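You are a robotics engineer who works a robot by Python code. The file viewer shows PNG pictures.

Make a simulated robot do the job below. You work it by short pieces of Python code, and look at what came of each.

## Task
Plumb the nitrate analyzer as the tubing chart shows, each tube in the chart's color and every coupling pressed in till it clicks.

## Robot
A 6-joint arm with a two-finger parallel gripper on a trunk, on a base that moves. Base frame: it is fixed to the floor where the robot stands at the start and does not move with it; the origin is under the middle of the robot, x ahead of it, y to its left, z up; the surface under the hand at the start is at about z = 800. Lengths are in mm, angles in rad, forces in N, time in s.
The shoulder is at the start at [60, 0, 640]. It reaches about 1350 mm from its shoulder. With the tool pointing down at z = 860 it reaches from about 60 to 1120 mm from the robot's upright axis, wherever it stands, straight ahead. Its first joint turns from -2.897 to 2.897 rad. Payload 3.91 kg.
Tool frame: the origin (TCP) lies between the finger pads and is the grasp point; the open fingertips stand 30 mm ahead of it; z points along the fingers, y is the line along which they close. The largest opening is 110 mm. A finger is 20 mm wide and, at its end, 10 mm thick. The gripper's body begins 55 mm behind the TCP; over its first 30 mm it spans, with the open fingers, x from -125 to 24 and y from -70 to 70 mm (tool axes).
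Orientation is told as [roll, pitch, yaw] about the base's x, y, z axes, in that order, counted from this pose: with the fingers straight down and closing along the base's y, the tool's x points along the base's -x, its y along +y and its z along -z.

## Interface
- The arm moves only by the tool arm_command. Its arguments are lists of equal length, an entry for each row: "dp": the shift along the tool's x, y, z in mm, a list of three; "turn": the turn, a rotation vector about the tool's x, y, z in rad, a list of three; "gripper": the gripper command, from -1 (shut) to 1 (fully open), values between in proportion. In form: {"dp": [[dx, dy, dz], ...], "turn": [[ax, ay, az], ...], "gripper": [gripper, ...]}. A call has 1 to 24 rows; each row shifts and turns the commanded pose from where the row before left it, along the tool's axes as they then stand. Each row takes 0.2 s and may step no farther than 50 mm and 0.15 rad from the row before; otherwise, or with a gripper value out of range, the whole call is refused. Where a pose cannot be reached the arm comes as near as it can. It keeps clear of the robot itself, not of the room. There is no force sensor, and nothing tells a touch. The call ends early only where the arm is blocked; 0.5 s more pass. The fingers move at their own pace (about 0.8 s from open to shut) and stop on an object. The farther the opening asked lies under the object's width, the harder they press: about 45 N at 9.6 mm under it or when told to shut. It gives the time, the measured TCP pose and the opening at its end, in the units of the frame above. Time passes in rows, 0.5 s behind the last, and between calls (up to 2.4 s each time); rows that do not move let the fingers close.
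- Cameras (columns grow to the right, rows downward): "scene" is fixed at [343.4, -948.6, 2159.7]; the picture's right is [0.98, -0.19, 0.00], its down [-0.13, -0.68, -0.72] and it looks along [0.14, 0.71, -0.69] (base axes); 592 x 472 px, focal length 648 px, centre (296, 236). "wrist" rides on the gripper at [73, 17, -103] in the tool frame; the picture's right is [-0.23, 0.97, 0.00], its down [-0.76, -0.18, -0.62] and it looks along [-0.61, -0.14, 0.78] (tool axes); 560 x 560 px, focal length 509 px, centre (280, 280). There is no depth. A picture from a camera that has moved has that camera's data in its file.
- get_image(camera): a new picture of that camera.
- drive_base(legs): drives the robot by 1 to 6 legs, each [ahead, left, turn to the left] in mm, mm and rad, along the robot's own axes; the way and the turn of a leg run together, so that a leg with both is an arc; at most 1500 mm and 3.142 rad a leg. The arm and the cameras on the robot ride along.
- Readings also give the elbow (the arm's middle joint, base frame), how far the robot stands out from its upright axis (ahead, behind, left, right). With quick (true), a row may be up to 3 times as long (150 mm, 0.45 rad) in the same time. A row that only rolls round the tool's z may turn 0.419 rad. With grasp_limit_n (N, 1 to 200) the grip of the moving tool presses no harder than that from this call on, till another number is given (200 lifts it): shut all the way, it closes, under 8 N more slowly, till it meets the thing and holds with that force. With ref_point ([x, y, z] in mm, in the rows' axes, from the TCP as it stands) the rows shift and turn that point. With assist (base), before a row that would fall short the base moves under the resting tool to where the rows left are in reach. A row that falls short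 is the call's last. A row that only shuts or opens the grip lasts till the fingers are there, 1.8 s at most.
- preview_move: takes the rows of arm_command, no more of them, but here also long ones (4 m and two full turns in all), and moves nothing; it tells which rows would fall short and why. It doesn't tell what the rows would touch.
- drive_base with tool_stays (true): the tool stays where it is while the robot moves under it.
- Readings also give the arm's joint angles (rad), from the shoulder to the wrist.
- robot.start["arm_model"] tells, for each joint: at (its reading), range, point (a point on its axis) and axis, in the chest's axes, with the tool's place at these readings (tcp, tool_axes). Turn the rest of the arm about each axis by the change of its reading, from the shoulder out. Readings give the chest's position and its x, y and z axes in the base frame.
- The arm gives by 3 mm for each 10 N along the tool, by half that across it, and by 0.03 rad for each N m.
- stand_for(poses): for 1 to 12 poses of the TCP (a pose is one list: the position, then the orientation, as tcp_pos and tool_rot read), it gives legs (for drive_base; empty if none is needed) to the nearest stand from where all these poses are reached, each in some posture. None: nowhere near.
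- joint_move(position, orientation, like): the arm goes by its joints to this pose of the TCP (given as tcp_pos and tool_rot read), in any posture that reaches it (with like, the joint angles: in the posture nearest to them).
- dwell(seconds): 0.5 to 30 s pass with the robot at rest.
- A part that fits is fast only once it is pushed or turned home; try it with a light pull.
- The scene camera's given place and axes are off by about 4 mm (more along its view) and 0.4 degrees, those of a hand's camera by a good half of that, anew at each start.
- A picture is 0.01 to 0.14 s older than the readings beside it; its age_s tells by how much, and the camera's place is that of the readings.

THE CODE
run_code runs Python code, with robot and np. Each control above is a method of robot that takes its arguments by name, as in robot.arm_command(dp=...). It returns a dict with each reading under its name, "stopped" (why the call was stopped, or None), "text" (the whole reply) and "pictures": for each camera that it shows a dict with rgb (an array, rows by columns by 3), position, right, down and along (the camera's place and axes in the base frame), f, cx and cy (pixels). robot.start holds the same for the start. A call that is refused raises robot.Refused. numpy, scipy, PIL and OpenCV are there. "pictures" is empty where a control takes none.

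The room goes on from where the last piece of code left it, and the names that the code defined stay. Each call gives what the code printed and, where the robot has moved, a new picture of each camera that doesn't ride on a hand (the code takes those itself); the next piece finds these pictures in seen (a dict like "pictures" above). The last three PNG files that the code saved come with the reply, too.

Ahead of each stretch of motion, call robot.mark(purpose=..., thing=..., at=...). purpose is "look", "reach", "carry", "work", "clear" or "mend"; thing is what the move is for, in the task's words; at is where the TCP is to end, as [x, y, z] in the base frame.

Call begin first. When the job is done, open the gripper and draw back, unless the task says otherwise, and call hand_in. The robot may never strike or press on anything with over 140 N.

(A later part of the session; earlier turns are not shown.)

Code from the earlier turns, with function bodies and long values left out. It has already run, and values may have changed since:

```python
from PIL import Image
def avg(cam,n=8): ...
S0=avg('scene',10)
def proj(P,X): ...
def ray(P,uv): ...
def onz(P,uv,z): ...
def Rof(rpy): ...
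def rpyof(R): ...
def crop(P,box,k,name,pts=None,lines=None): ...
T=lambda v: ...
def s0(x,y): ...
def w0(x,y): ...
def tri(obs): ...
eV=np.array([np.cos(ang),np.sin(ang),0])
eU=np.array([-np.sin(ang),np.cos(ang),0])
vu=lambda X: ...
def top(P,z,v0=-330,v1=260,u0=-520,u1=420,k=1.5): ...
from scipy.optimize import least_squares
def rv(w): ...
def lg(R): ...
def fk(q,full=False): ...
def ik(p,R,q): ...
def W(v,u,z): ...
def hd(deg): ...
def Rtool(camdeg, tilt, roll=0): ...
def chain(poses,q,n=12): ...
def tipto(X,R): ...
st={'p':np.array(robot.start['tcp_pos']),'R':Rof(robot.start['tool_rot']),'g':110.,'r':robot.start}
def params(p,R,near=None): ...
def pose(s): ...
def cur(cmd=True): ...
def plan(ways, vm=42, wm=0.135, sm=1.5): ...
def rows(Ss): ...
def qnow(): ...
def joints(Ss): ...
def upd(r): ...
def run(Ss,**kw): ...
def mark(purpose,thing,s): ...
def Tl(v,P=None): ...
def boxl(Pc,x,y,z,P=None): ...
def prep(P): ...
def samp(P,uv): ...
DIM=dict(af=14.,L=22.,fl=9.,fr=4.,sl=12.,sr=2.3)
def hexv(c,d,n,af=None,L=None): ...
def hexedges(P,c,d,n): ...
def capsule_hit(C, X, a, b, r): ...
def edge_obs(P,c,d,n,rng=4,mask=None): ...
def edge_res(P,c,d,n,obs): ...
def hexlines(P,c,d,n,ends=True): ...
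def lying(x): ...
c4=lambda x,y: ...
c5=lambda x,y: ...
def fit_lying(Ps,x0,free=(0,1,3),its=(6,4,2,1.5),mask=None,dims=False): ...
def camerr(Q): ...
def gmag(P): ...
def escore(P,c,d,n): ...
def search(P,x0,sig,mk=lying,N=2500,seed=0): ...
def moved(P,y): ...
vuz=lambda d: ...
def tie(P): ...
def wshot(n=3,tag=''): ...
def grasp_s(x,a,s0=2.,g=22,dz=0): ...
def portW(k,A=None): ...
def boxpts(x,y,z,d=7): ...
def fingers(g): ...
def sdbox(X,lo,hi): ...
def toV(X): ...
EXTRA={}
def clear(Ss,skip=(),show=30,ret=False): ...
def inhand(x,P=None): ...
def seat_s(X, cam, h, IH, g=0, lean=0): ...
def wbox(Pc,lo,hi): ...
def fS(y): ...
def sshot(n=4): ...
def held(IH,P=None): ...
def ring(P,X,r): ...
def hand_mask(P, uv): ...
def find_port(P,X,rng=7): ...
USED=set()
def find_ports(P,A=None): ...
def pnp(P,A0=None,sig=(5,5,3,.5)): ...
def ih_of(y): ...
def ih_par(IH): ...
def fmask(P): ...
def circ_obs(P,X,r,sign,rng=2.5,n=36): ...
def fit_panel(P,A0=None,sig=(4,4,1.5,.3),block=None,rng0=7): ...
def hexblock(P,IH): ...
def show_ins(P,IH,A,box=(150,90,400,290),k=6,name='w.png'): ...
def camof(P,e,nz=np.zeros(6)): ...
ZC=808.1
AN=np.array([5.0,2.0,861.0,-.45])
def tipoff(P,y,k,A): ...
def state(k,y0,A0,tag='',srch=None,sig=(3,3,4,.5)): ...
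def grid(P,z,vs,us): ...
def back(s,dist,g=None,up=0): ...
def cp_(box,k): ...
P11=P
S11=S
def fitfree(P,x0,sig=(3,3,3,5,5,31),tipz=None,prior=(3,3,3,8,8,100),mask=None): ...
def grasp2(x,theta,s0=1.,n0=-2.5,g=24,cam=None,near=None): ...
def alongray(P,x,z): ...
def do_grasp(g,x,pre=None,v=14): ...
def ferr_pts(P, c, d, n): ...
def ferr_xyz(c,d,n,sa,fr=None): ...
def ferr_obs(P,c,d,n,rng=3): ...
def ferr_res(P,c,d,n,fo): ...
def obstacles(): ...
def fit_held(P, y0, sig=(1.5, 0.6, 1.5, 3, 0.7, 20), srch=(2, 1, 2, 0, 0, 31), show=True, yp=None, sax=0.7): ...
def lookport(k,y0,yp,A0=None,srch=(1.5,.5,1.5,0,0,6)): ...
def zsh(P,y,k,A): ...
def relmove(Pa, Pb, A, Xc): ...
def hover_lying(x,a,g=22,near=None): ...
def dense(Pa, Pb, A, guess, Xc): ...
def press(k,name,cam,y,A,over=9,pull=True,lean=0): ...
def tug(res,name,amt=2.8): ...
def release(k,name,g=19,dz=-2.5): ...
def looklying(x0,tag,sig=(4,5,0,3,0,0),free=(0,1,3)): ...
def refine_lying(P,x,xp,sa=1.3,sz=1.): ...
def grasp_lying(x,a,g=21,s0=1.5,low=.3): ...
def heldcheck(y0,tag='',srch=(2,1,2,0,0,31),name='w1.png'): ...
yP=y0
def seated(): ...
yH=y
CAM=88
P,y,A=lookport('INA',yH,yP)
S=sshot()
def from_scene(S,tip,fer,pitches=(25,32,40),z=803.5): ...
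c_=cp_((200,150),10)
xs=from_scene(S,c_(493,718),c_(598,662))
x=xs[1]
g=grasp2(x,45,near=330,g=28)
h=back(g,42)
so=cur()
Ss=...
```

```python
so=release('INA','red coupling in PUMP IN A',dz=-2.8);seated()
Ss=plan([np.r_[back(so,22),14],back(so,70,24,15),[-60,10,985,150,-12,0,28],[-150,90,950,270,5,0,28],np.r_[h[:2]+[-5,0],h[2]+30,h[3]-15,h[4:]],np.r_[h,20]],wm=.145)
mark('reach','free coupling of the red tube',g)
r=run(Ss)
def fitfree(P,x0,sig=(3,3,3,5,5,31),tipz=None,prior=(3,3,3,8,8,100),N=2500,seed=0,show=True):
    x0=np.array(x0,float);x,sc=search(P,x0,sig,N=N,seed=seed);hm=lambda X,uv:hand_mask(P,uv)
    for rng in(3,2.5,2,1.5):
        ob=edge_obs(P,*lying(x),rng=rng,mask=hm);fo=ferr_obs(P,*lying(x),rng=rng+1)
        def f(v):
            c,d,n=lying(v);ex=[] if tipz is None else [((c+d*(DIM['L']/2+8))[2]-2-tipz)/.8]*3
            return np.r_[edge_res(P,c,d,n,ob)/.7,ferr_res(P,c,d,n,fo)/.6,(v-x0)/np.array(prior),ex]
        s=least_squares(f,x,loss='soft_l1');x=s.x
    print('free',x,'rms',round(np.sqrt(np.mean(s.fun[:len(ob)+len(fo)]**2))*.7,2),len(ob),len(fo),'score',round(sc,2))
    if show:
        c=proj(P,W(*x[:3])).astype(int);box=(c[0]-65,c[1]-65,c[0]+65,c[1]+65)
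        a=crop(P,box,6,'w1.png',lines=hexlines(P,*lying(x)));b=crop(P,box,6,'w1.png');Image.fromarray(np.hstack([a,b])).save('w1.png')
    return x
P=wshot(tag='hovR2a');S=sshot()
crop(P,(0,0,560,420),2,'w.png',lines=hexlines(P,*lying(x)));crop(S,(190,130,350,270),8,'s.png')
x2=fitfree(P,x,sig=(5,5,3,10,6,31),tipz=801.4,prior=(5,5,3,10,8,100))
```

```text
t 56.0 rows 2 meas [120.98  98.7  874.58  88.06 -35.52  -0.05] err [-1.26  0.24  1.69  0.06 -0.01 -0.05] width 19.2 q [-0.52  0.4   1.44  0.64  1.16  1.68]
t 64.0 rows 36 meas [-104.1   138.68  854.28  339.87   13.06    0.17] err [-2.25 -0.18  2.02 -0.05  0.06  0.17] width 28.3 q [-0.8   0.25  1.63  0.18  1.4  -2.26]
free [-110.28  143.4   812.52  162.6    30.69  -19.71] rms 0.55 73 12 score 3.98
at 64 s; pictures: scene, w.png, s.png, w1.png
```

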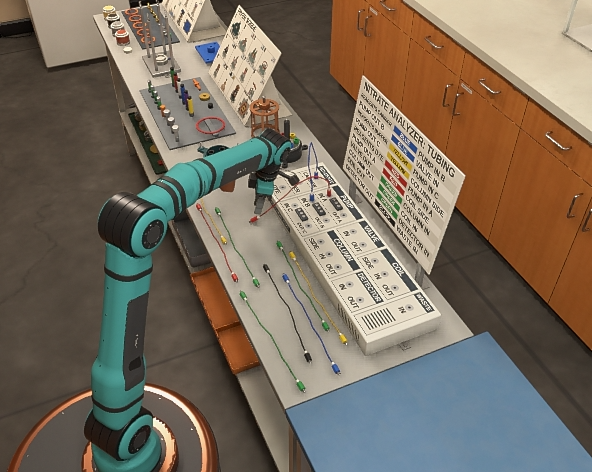

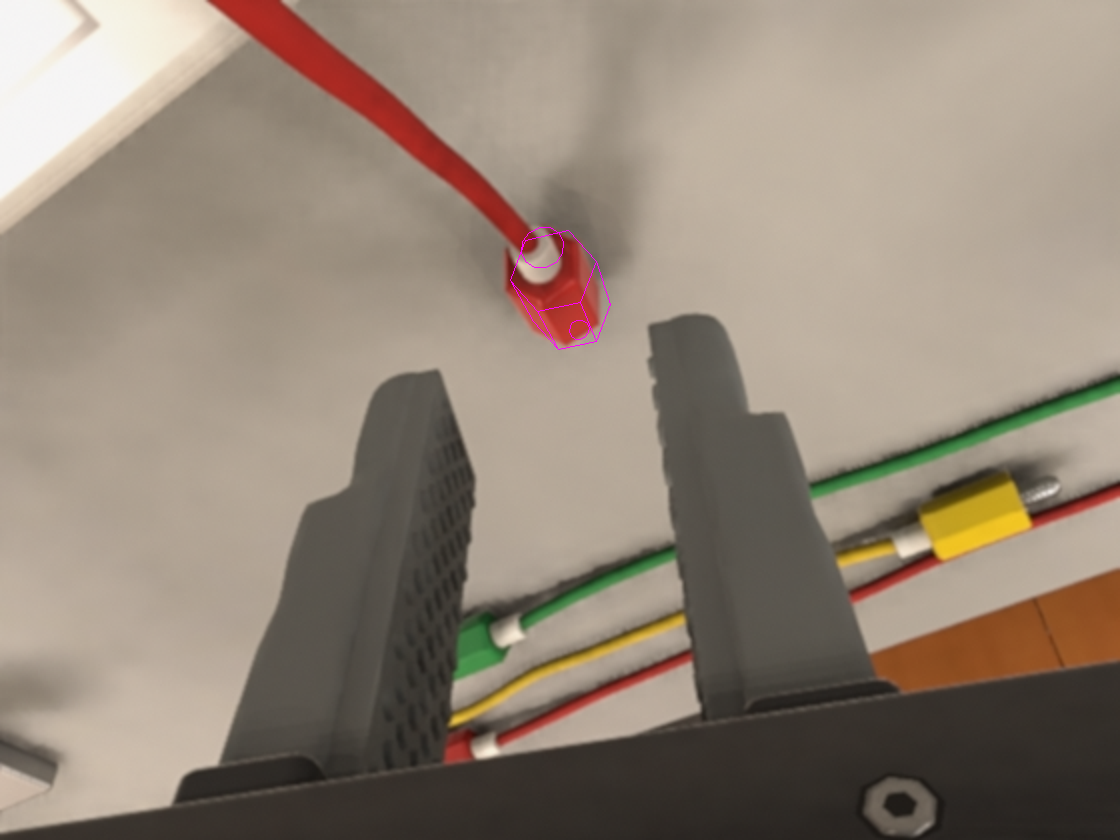

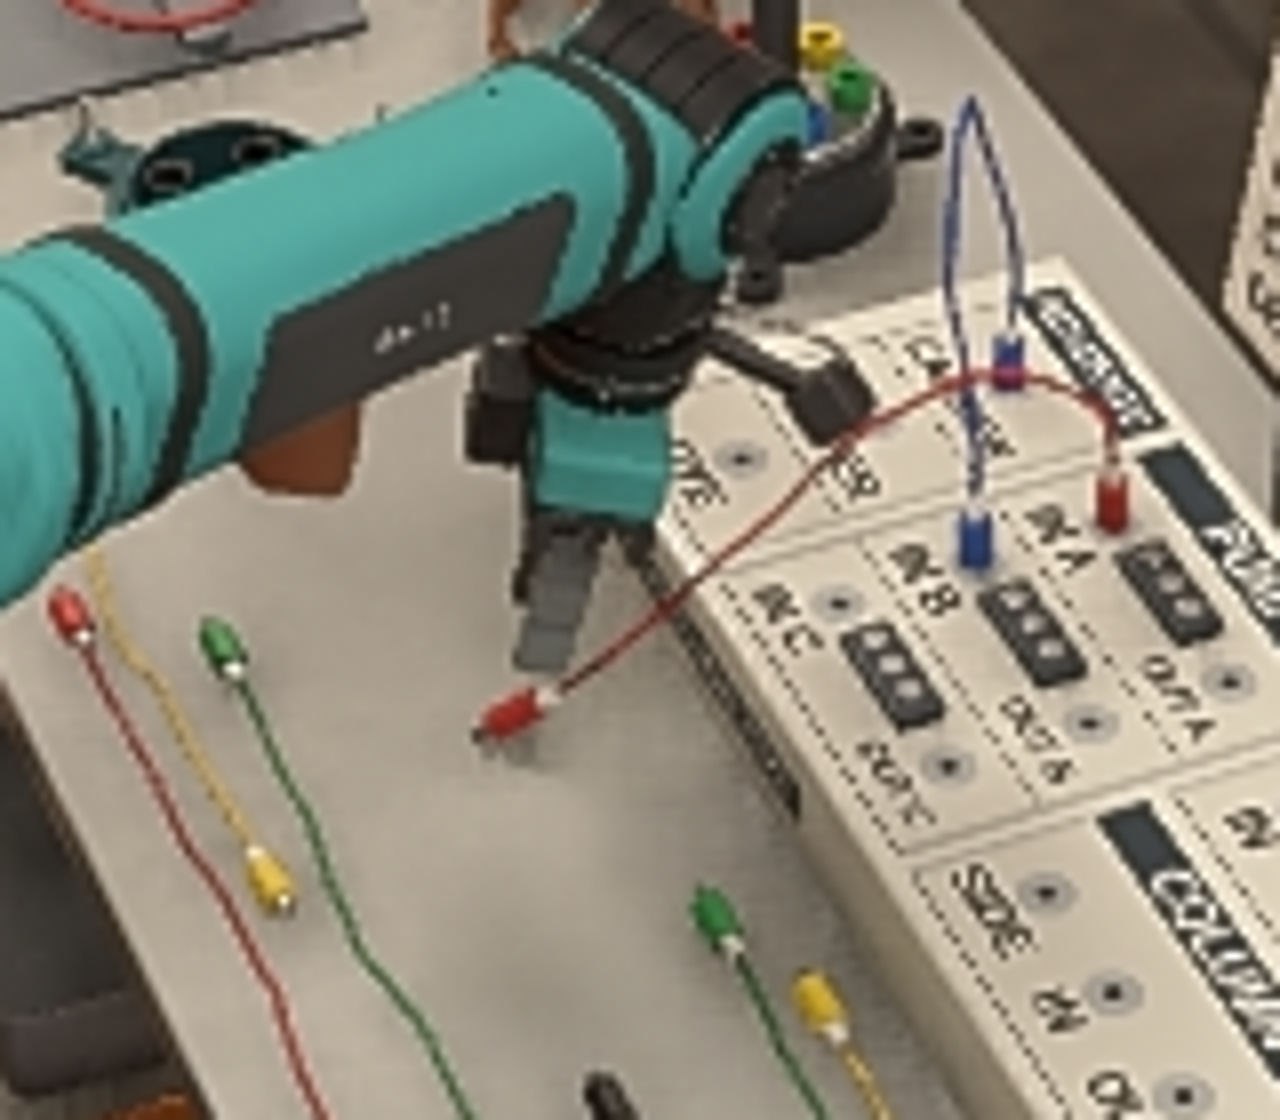

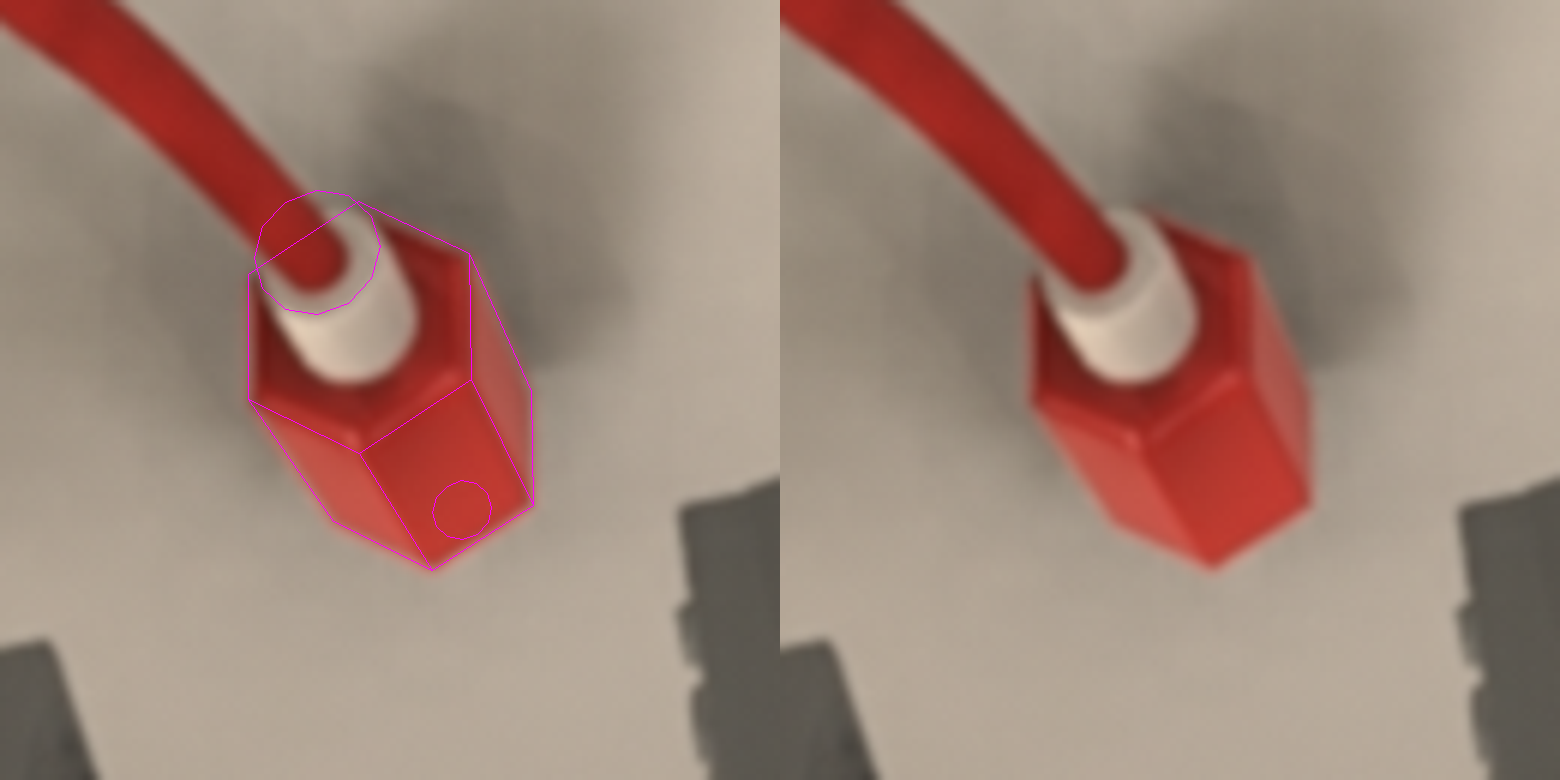

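```python
x=x2;g=grasp2(x,45,g=24,s0=.5);print(g)
y0=do_grasp(g,x,v=16);yP=y0
P,y=heldcheck(y0,'heldR2a',name='h.png');yH=y
CAM=322
h=seat_s(portW('DYE'),CAM,26,ih_of(y));print(h)
Ss=plan([np.r_[back(cur(),0,0,35),22],[-70,175,900,332,-15,0,0],np.r_[h[:2]+[-14,3],h[2]+10,h[3:]],np.r_[h,20]]);print(len(Ss),joints(Ss)[-1]);clear(np.vstack([Ss,seat_s(portW('DYE'),CAM,0,ih_of(y))]))
assert 11<st['r']['width']<14
mark('carry','red tube coupling to REAGENTS DYE',h)
r=run(Ss)
P,y,A=lookport('DYE',yH,yP)
```

```text
[-109.47  143.15  810.11  342.6    14.31    0.     24.  ]
t 66.2 rows 6 meas [-110.91  143.56  812.32  342.32   14.21   -0.06] err [-1.43  0.42  2.21 -0.28 -0.1  -0.06] width 12.0 q [-0.81  0.27  1.68  0.2   1.35 -2.3 ]
expected [ -1.41   0.    27.88  45.     0.   -19.71]
held [ -0.94  -0.49  27.95  46.58   0.83 -26.46] rms 0.52 39 16
[  8.   195.41 896.67 322.   -46.58   0.     0.  ]
13 [-1.05  0.36  1.52 -0.85  1.3  -1.4 ]
clear: [(2.4, 'fing', 'analyzer', 13), (12.5, 'fing', 'table', 0)]
t 69.2 rows 13 meas [  5.69 194.4  898.46 322.12 -46.52   0.2 ] err [-2.31 -1.01  1.79  0.12  0.06  0.2 ] width 11.8 q [-1.05  0.35  1.52 -0.85  1.3  -1.4 ]
held [ -1.26  -0.52  28.21  46.77   0.21 -26.58] rms 0.4 38 9
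panel [  5.33   2.74 859.44  -0.58] holes ['BUFFER', 'INC'] rings {'BUFFER': (24, 11.04), 'DYE': (5, 10.93), 'INC': (36, 11.04)}
tip, shoulder [-0.78 -0.6  17.14] [-0.73 -0.59 27.14]
at 69 s; pictures: scene, h.png, w.png, w1.png
```

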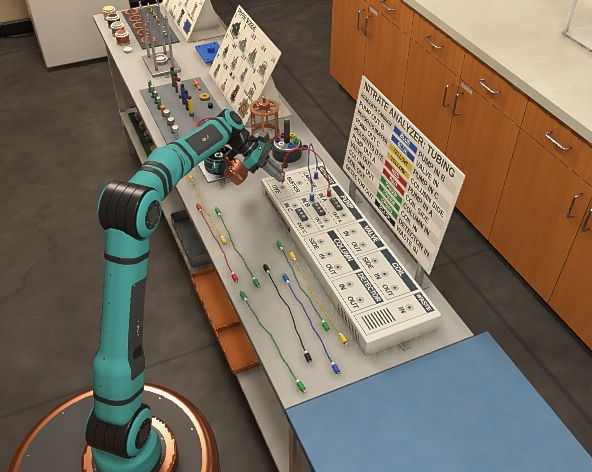

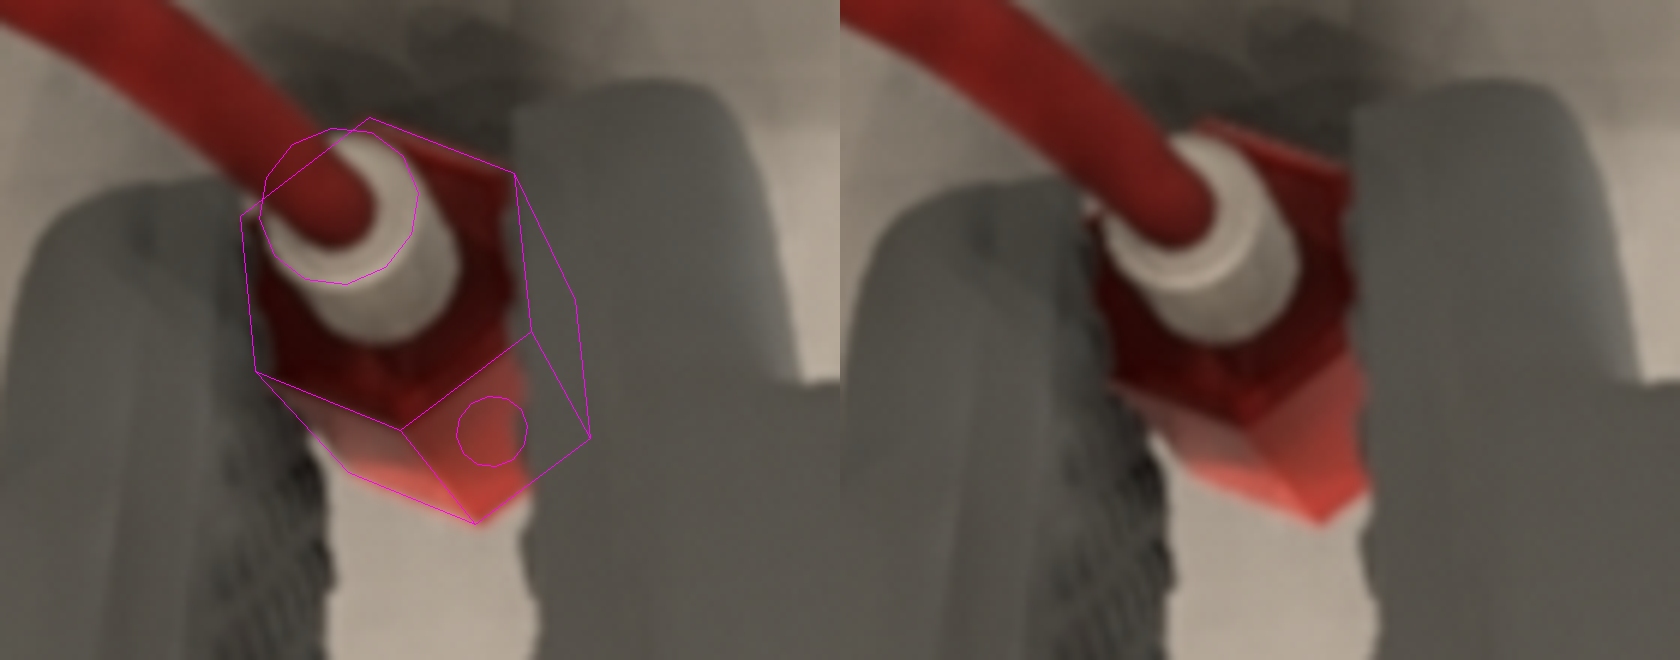

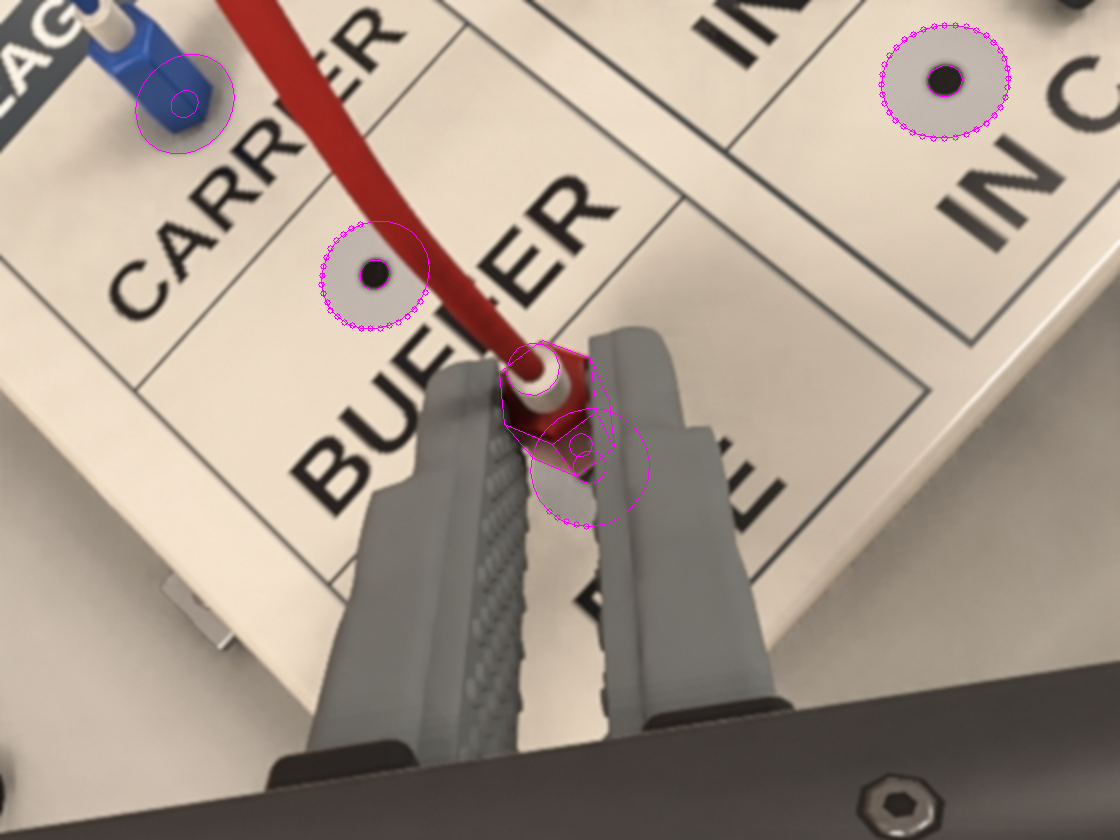

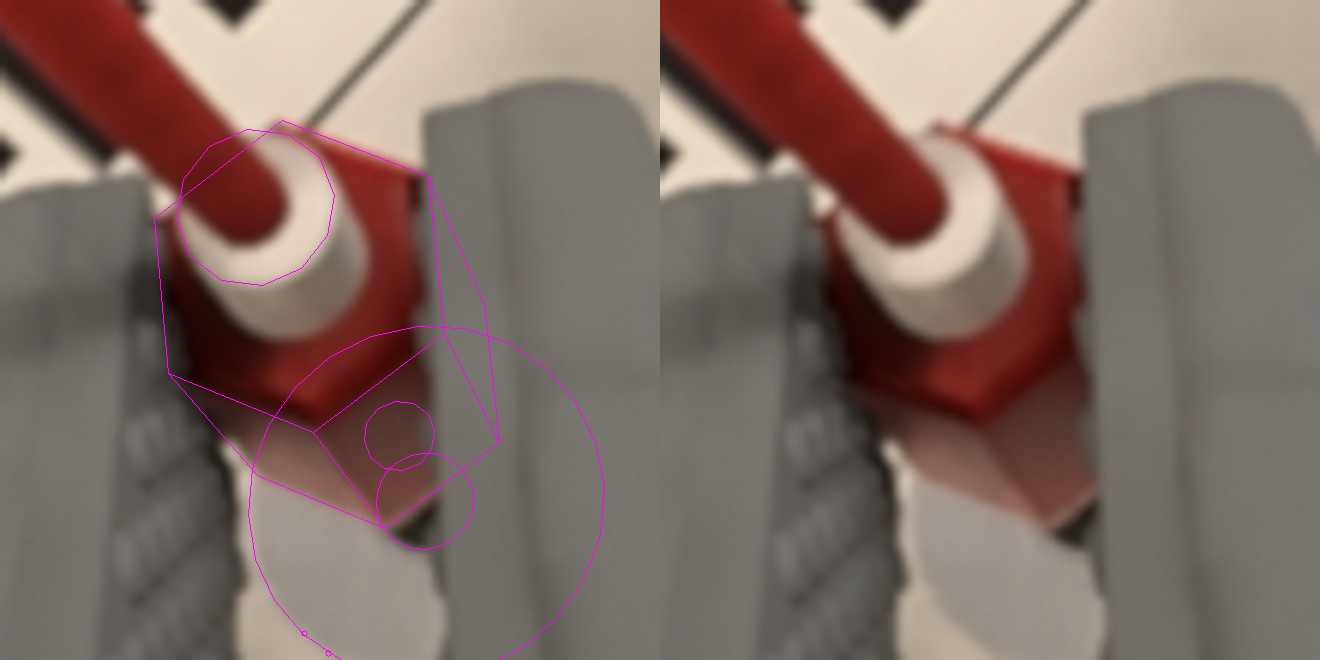

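```python
OFF=[1.7,1.7,2.0,2.2,1.8]
def zoff(): return float(np.mean(OFF[-4:]))
def press(k,name,cam,y,A,over=9,pull=True,lean=0):
    OFF.append(cur(False)[2]-cur()[2])
    IH=ih_of(y);X=portW(k,A);X[2]=862.2-zoff()
    mark('work','press %s home'%name,seat_s(X,cam,0,IH,lean=lean))
    run(plan([np.r_[seat_s(X,cam,14,IH,lean=lean),12],np.r_[seat_s(X,cam,6,IH,lean=lean),6],np.r_[seat_s(X,cam,-over,IH,lean=lean),6]],sm=1.2))
    z1=cur(False)[2]-zoff()-seat_s(X,cam,0,IH,lean=lean)[2]
    P1=wshot(tag='press'+k);y1=fit_held(P1,y,srch=None,yp=y);A1=fit_panel(P1,np.r_[A[:2],X[2]-over-z1,A[3]],sig=(3,3,2,.5),block=hexblock(P1,ih_of(y1)))
    print('PRESSED shoulder by reading %.1f'%z1,'by picture',*tipoff(P1,y1,k,A1))
    res=dict(k=k,cam=cam,y=y,A=A,X=X,IH=IH,P1=P1,y1=y1,A1=A1,z1=z1,lean=lean)
    show_ins(P1,ih_of(y1),A1,box=(0,0,560,420),k=2,name='w.png')
    if pull and z1<2.3: tug(res,name)
    return res
def tug(res,name,amt=3.):
    k,cam,X,IH=res['k'],res['cam'],res['X'],res['IH'];hh=res['z1']+amt;s_=seat_s(X,cam,hh,IH,lean=res['lean'])
    mark('work','light pull on %s'%name,s_)
    run(plan([np.r_[s_,8]],sm=1))
    P2=wshot(tag='pull'+k)
    print('PULLED: hand held down by %.1f, moved'%(cur()[2]-cur(False)[2]+zoff()),relmove(res['P1'],P2,res['A1'],portW(k,res['A1'])))
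    res['P2']=P2
res=press('DYE','red coupling in REAGENTS DYE',CAM,y,A)
S=sshot();crop(S,(170,110,380,330),6,'s.png');
```

```text
t 70.7 rows 7 meas [  6.94 193.88 872.14 321.99 -47.79   0.54] err [-1.77 -2.14 10.8  -0.01 -1.01  0.54] width 11.8 q [-1.05  0.36  1.56 -0.88  1.27 -1.35]
held [ -1.42  -0.63  28.35  47.81   0.2  -28.89] rms 0.55 37 14
panel [  5.94   2.76 849.89  -0.38] holes ['BUFFER'] rings {'BUFFER': (26, 10.94), 'INC': (14, 11.0)}
PRESSED shoulder by reading -0.1 by picture [-0.19  0.27 -8.84] [-0.02  0.19  1.16]
t 71.7 rows 3 meas [  7.01 192.98 871.26 321.85 -46.52  -0.12] err [-1.7  -3.05 -1.94 -0.15  0.25 -0.12] width 11.8 q [-1.05  0.36  1.55 -0.86  1.28 -1.37]
PULLED: hand held down by 3.9, moved [ 0.08 -0.    0.12]
at 72 s; pictures: scene, w.png, s.png
```

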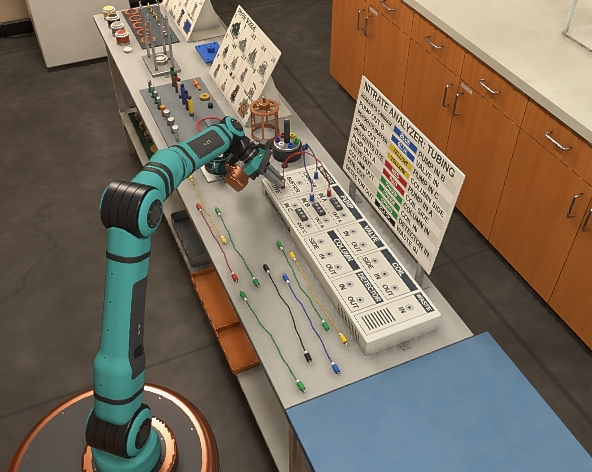

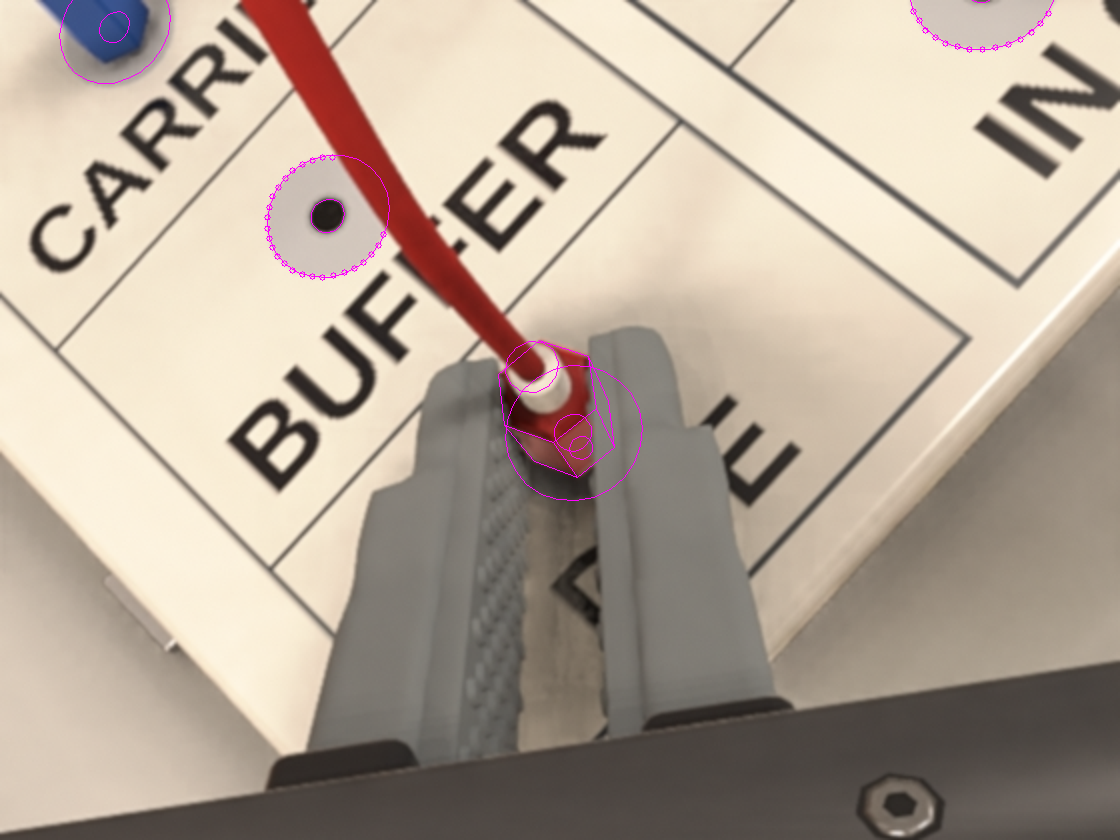

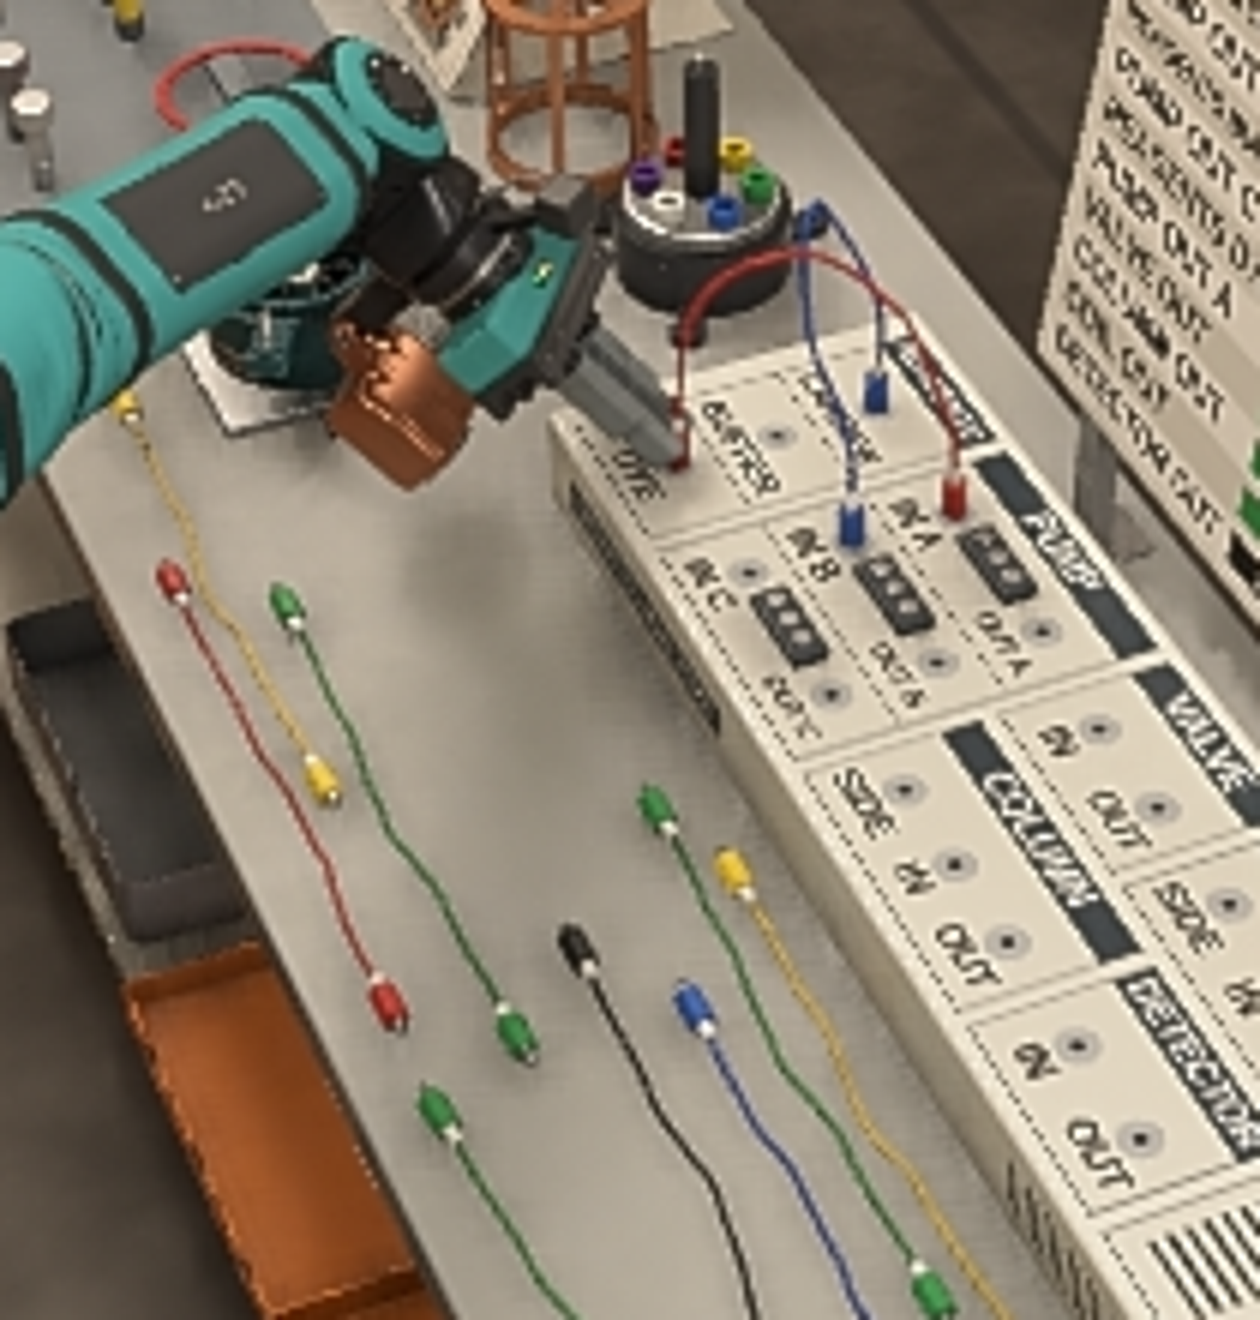

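```python
x0=fitfree(P11,[-226,433,ZC,90,0,0],sig=(3,3,0,4,0,0),prior=(3,3,.2,4,.2,.2),show=False)
for nm,q,z in[('armL',(183,238),868),('armF',(267,345),868),('armR',(410,240),868),('top',(297,262),868)]: print(nm,vu(onz(S,cp_((170,110),6)(*q),z)))
xY=[-225.6,432.5,ZC,90.5,0,0]
g,h=hover_lying(xY,43,g=24,near=270);h[2]+=4;print(g,h)
so=release('DYE','red coupling in REAGENTS DYE',dz=-3);seated()
Ss=plan([np.r_[back(so,22),14],back(so,60,24,25),[-150,300,965,290,0,0,24],[-228,400,905,272,35,0,24],np.r_[h,22]]);print(len(Ss),joints(Ss)[-1]);clear(np.vstack([Ss,g]),show=30)
```

```text
free [-226.02  426.17  808.07   88.58   -0.03    0.  ] rms 0.39 43 11 score 4.51
armL [-168.59  482.08]
armF [-157.7   370.35]
armR [-53.51 428.87]
top [-117.94  434.97]
[-225.61  434.    807.74  270.5    43.      0.     24.  ] [-225.57  429.    836.74  270.5    43.      0.     24.  ]
t 72.4 rows 2 meas [  7.53 195.95 871.89 322.   -46.87  -0.08] err [-1.18 -0.07  1.69  0.   -0.09 -0.08] width 18.7 q [-1.05  0.36  1.55 -0.86  1.28 -1.36]
21 [-1.12  0.24  1.78  0.79  0.65 -1.21]
clear: [(-7.4, 'palm', 'housing', 21), (-1.1, 'fing', 'DYE', 0), (-0.5, 'fing', 'table', 21), (4.6, 'fing', 'analyzer', 0), (18.1, 'fing', 'housing', 20), (28.7, 'mot', 'housing', 21)]
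at 72 s; pictures: scene
```

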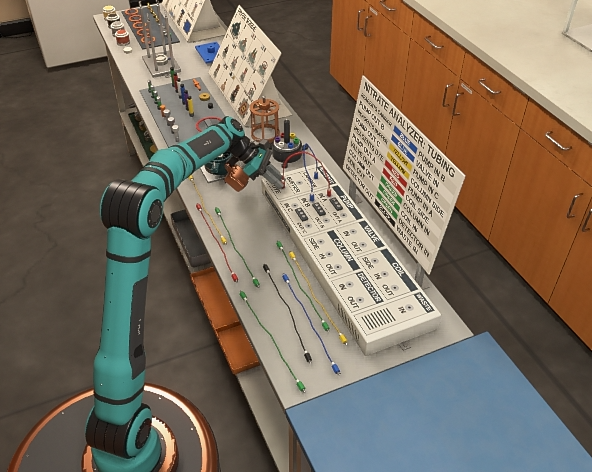

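```python
Xs,e=tri([(P11,cp_((0,0),3)(1325,962)),(S11,cp_((180,110),7)(240,398))]);print(vu(Xs),Xs[2],e)
for q in[(1372,885),(1378,925),(1268,882),(1260,925)]:print(vu(onz(P11,cp_((0,0),3)(*q),Xs[2]-3)),vu(onz(P11,cp_((0,0),3)(*q),Xs[2]-14)))
print('plate',vu(onz(P11,cp_((0,0),3)(1385,758),806)),vu(onz(P11,cp_((0,0),3)(892,935),806)))
crop(P11,(380,230,520,370),7,'w.png');crop(S0,(190,135,250,185),16,'s.png');
```

```text
[-153.47  386.64] 856.9051884295999 [array([0.7, 1.3]), array([0.1, 0.2])]
[-168.39  370.18] [-168.15  382.68]
[-166.36  382.88] [-166.02  396.  ]
[-149.67  358.67] [-148.5  370.6]
[-144.26  370.44] [-142.82  382.95]
plate [-180.98  384.17] [-53.26 381.57]
at 72 s; pictures: w.png, s.png
```

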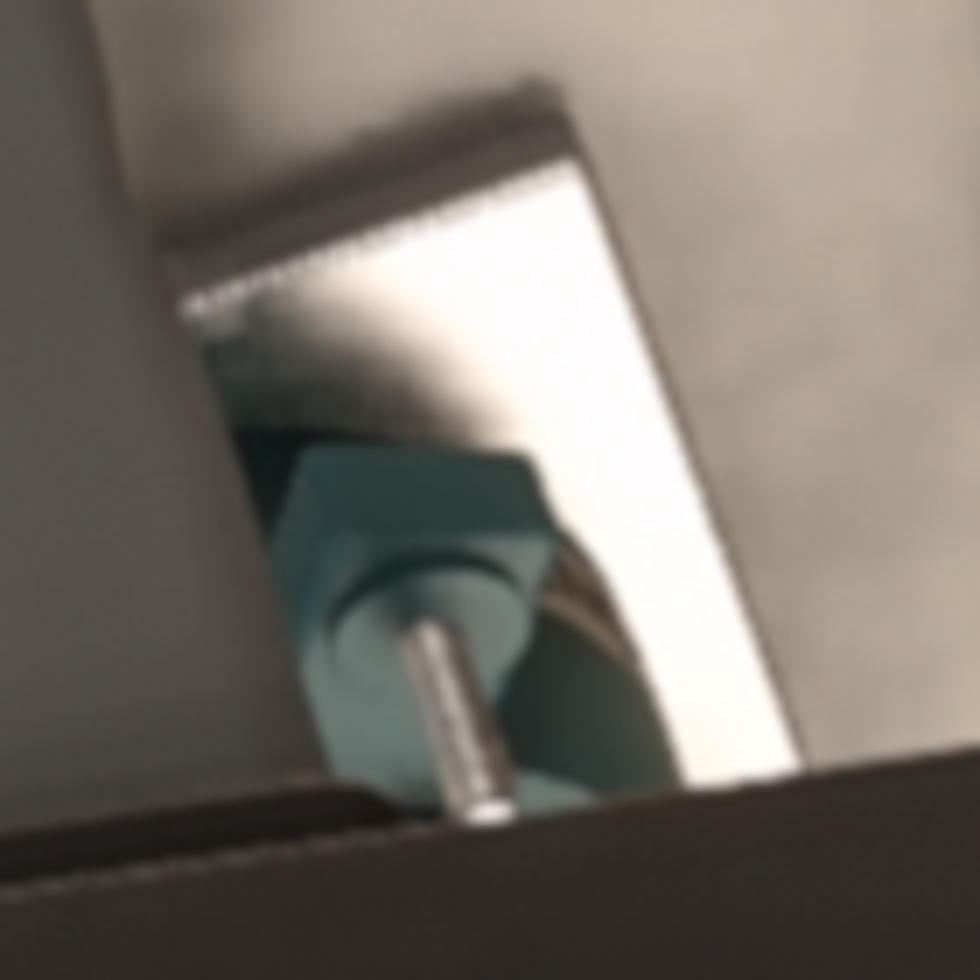

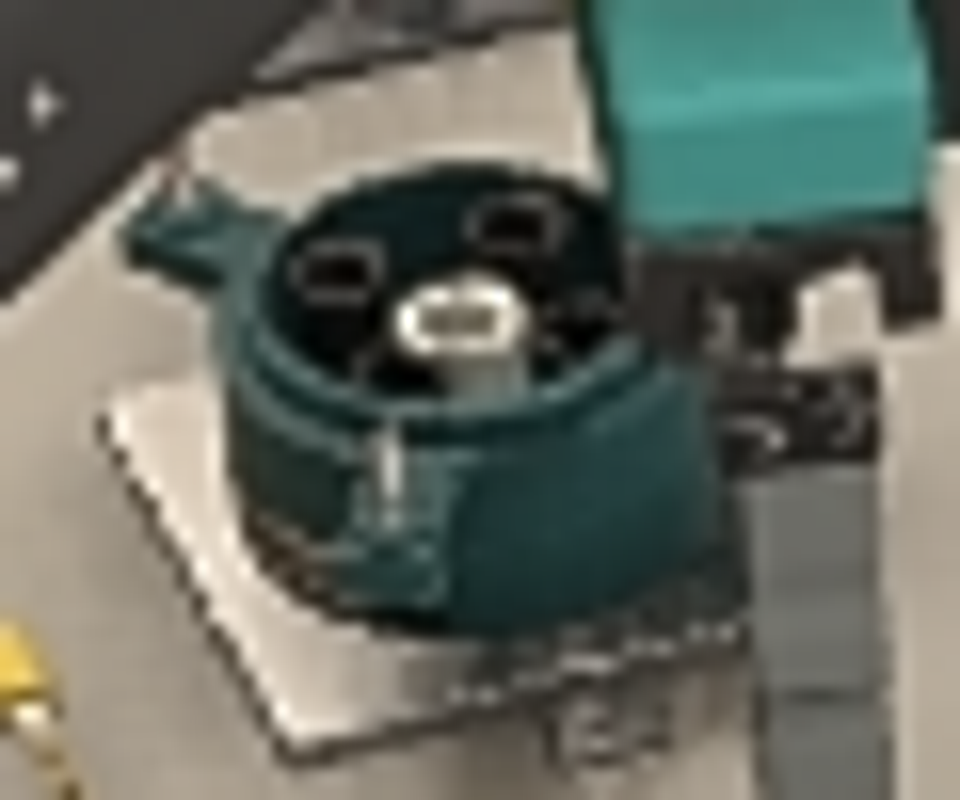

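```python
def obstacles():
    a,b,z=AN[:3]
    o={'table':([-284,-1200,700],[255,1500,801.]),'analyzer':([a-45,b-444,800],[a+168,b+260,z]),'chart':([205,-335,800],[300,190,1280]),'distr':([68,372,800],[172,476,868]),'post':([106,410,800],[136,440,945]),'housing':([-168,368,800],[-35,520,862]),'stud':([-158,381,800],[-148,392,882]),'arm2':([-180,485,840],[-150,515,882]),'plate':([-182,381,800],[-52,512,808])}
    for i in range(3):o['blk%d'%i]=([a+58*i-10,b+23,z],[a+58*i+10,b+77,z+8])
    o.update(EXTRA);return o
xY=[-225.8,431,ZC,90,0,0]
g,h=hover_lying(xY,39,g=26,near=270);g[3]=h[3]=262;h[2]+=4;h[0]-=1;print(g,h)
Ss=plan([np.r_[back(so,22),14],back(so,60,24,25),[-150,300,965,285,0,0,26],[-232,400,905,264,32,0,26],np.r_[h,22]]);clear(np.vstack([Ss[2:],g]),show=30)
mark('reach','left coupling of a yellow tube',g)
r=run(Ss)
P,x=looklying(xY,'hovY1a',sig=(4,6,0,4,0,0));x=refine_lying(P,x,xY,sa=3,sz=.8)
S=sshot();crop(S,(150,110,350,260),6,'s.png');
```

```text
[-225.8   432.5   807.25  262.     39.      0.     26.  ] [-226.8   427.5   836.25  262.     39.      0.     26.  ]
clear: [(-0.0, 'fing', 'table', 19), (12.6, 'palm', 'housing', 19), (18.1, 'palm', 'stud', 19), (20.6, 'fing', 'plate', 19), (22.2, 'fing', 'DYE', 0)]
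t 77.0 rows 21 meas [-226.03  426.59  838.05  261.9    38.9    -0.18] err [ 0.77 -0.91  1.8  -0.1  -0.1  -0.18] width 24.5 q [-1.16  0.22  1.77  0.56  0.6  -0.88]
lying [-228.39  422.82  808.1    88.67    0.      0.  ] 0.48 61 from [-225.8  431.   808.1   90. ]
refined [-227.66  425.42  806.3    88.09]
at 77 s; pictures: scene, w.png, s.png
```

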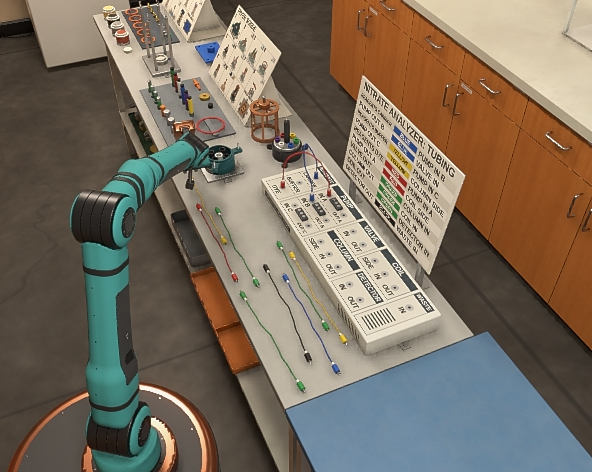

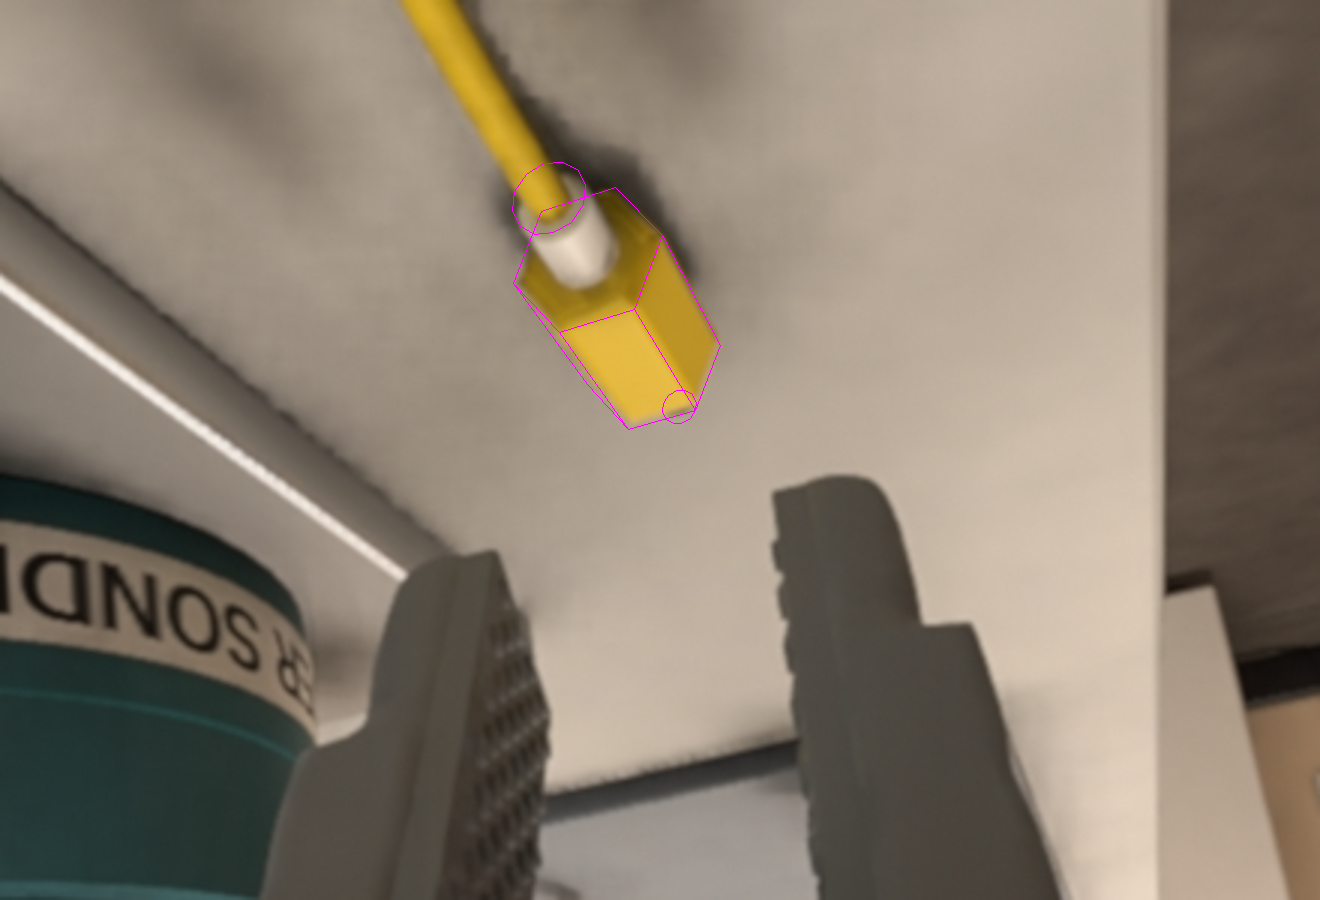

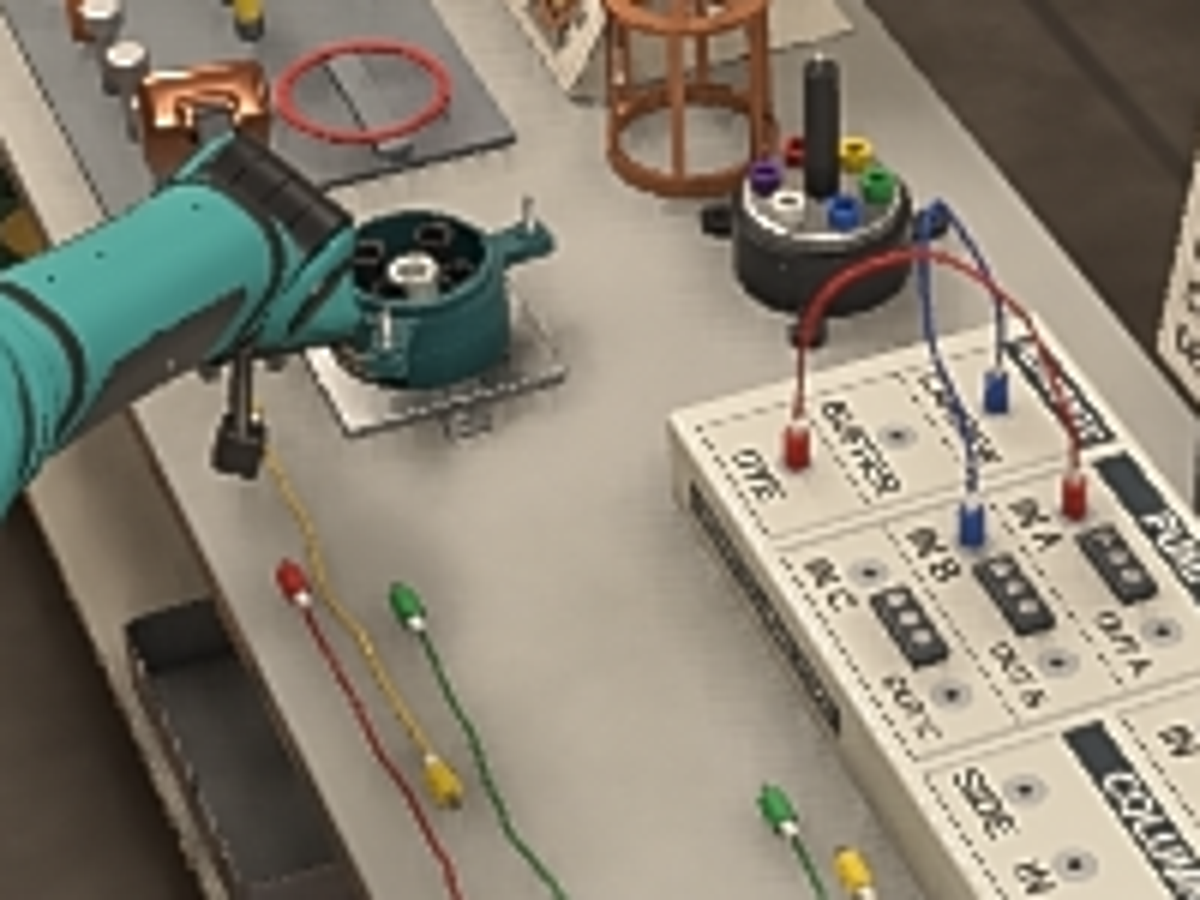

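```python
def grasp_lying(x,a,g=21,s0=1.5,low=.4,cam=None):
    dv=np.array([np.cos(np.radians(x[3])),np.sin(np.radians(x[3]))]);cam=x[3]+180 if cam is None else cam;cam=st['cam']+(cam-st['cam']+180)%360-180
    zc=x[2]
    return np.array([*(np.array(x[:2])+s0*dv),max(zc-6.3+low+9.3*np.sin(np.radians(a)),zc-2.5),cam,a,0,g])
x=alongray(P,x,805.9);g=grasp_lying(x,40,24,s0=.5,cam=263);print(x,g);clear(g)
xg=x.copy();xg[3]=83
y0=do_grasp(g,xg,v=14);yP=y0
P,y=heldcheck(y0,'heldY1a',name='h.png');yH=y
CAM=283
h=seat_s(portW('BUFFER'),CAM,26,ih_of(y));print(h)
Ss=plan([np.r_[back(cur(),15,0,45),22],[-215,370,925,265,25,0,0],[-110,300,975,272,-10,0,0],[45,262,955,281,-42,0,0],np.r_[h[:2]+[-3,14],h[2]+10,h[3:]],np.r_[h,20]]);print(len(Ss),joints(Ss)[-1]);clear(np.vstack([Ss,seat_s(portW('BUFFER'),CAM,0,ih_of(y))]))
```

```text
[-227.5   426.04  805.9    88.09    0.      0.  ] [-227.48  426.53  805.98  263.     40.      0.     24.  ]
clear: [(-1.4, 'fing', 'table', 0), (14.2, 'palm', 'housing', 0), (18.9, 'palm', 'stud', 0), (22.9, 'fing', 'plate', 0)]
t 78.8 rows 6 meas [-229.39  425.74  807.82  262.84   39.99   -0.  ] err [-1.91 -0.8   1.84 -0.16 -0.01 -0.  ] width 13.2 q [-1.15  0.24  1.82  0.66  0.55 -0.99]
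expected [ 0.43 -0.04 29.74 50.    0.    0.  ]
held [ 0.08 -0.34 29.65 48.85  0.63  1.75] rms 0.44 67 14
[ 64.35 196.28 897.11 283.   -48.85   0.     0.  ]
18 [-0.98  0.65  1.07 -0.74  1.86 -1.1 ]
clear: [(2.6, 'fing', 'analyzer', 18), (5.3, 'fing', 'table', 0), (11.3, 'copper', 'distr', 18), (18.4, 'palm', 'housing', 0), (20.7, 'palm', 'stud', 0), (25.7, 'fing', 'DYE', 18), (27.0, 'copper', 'housing', 18), (29.6, 'fing', 'plate', 0)]
at 79 s; pictures: scene, h.png
```

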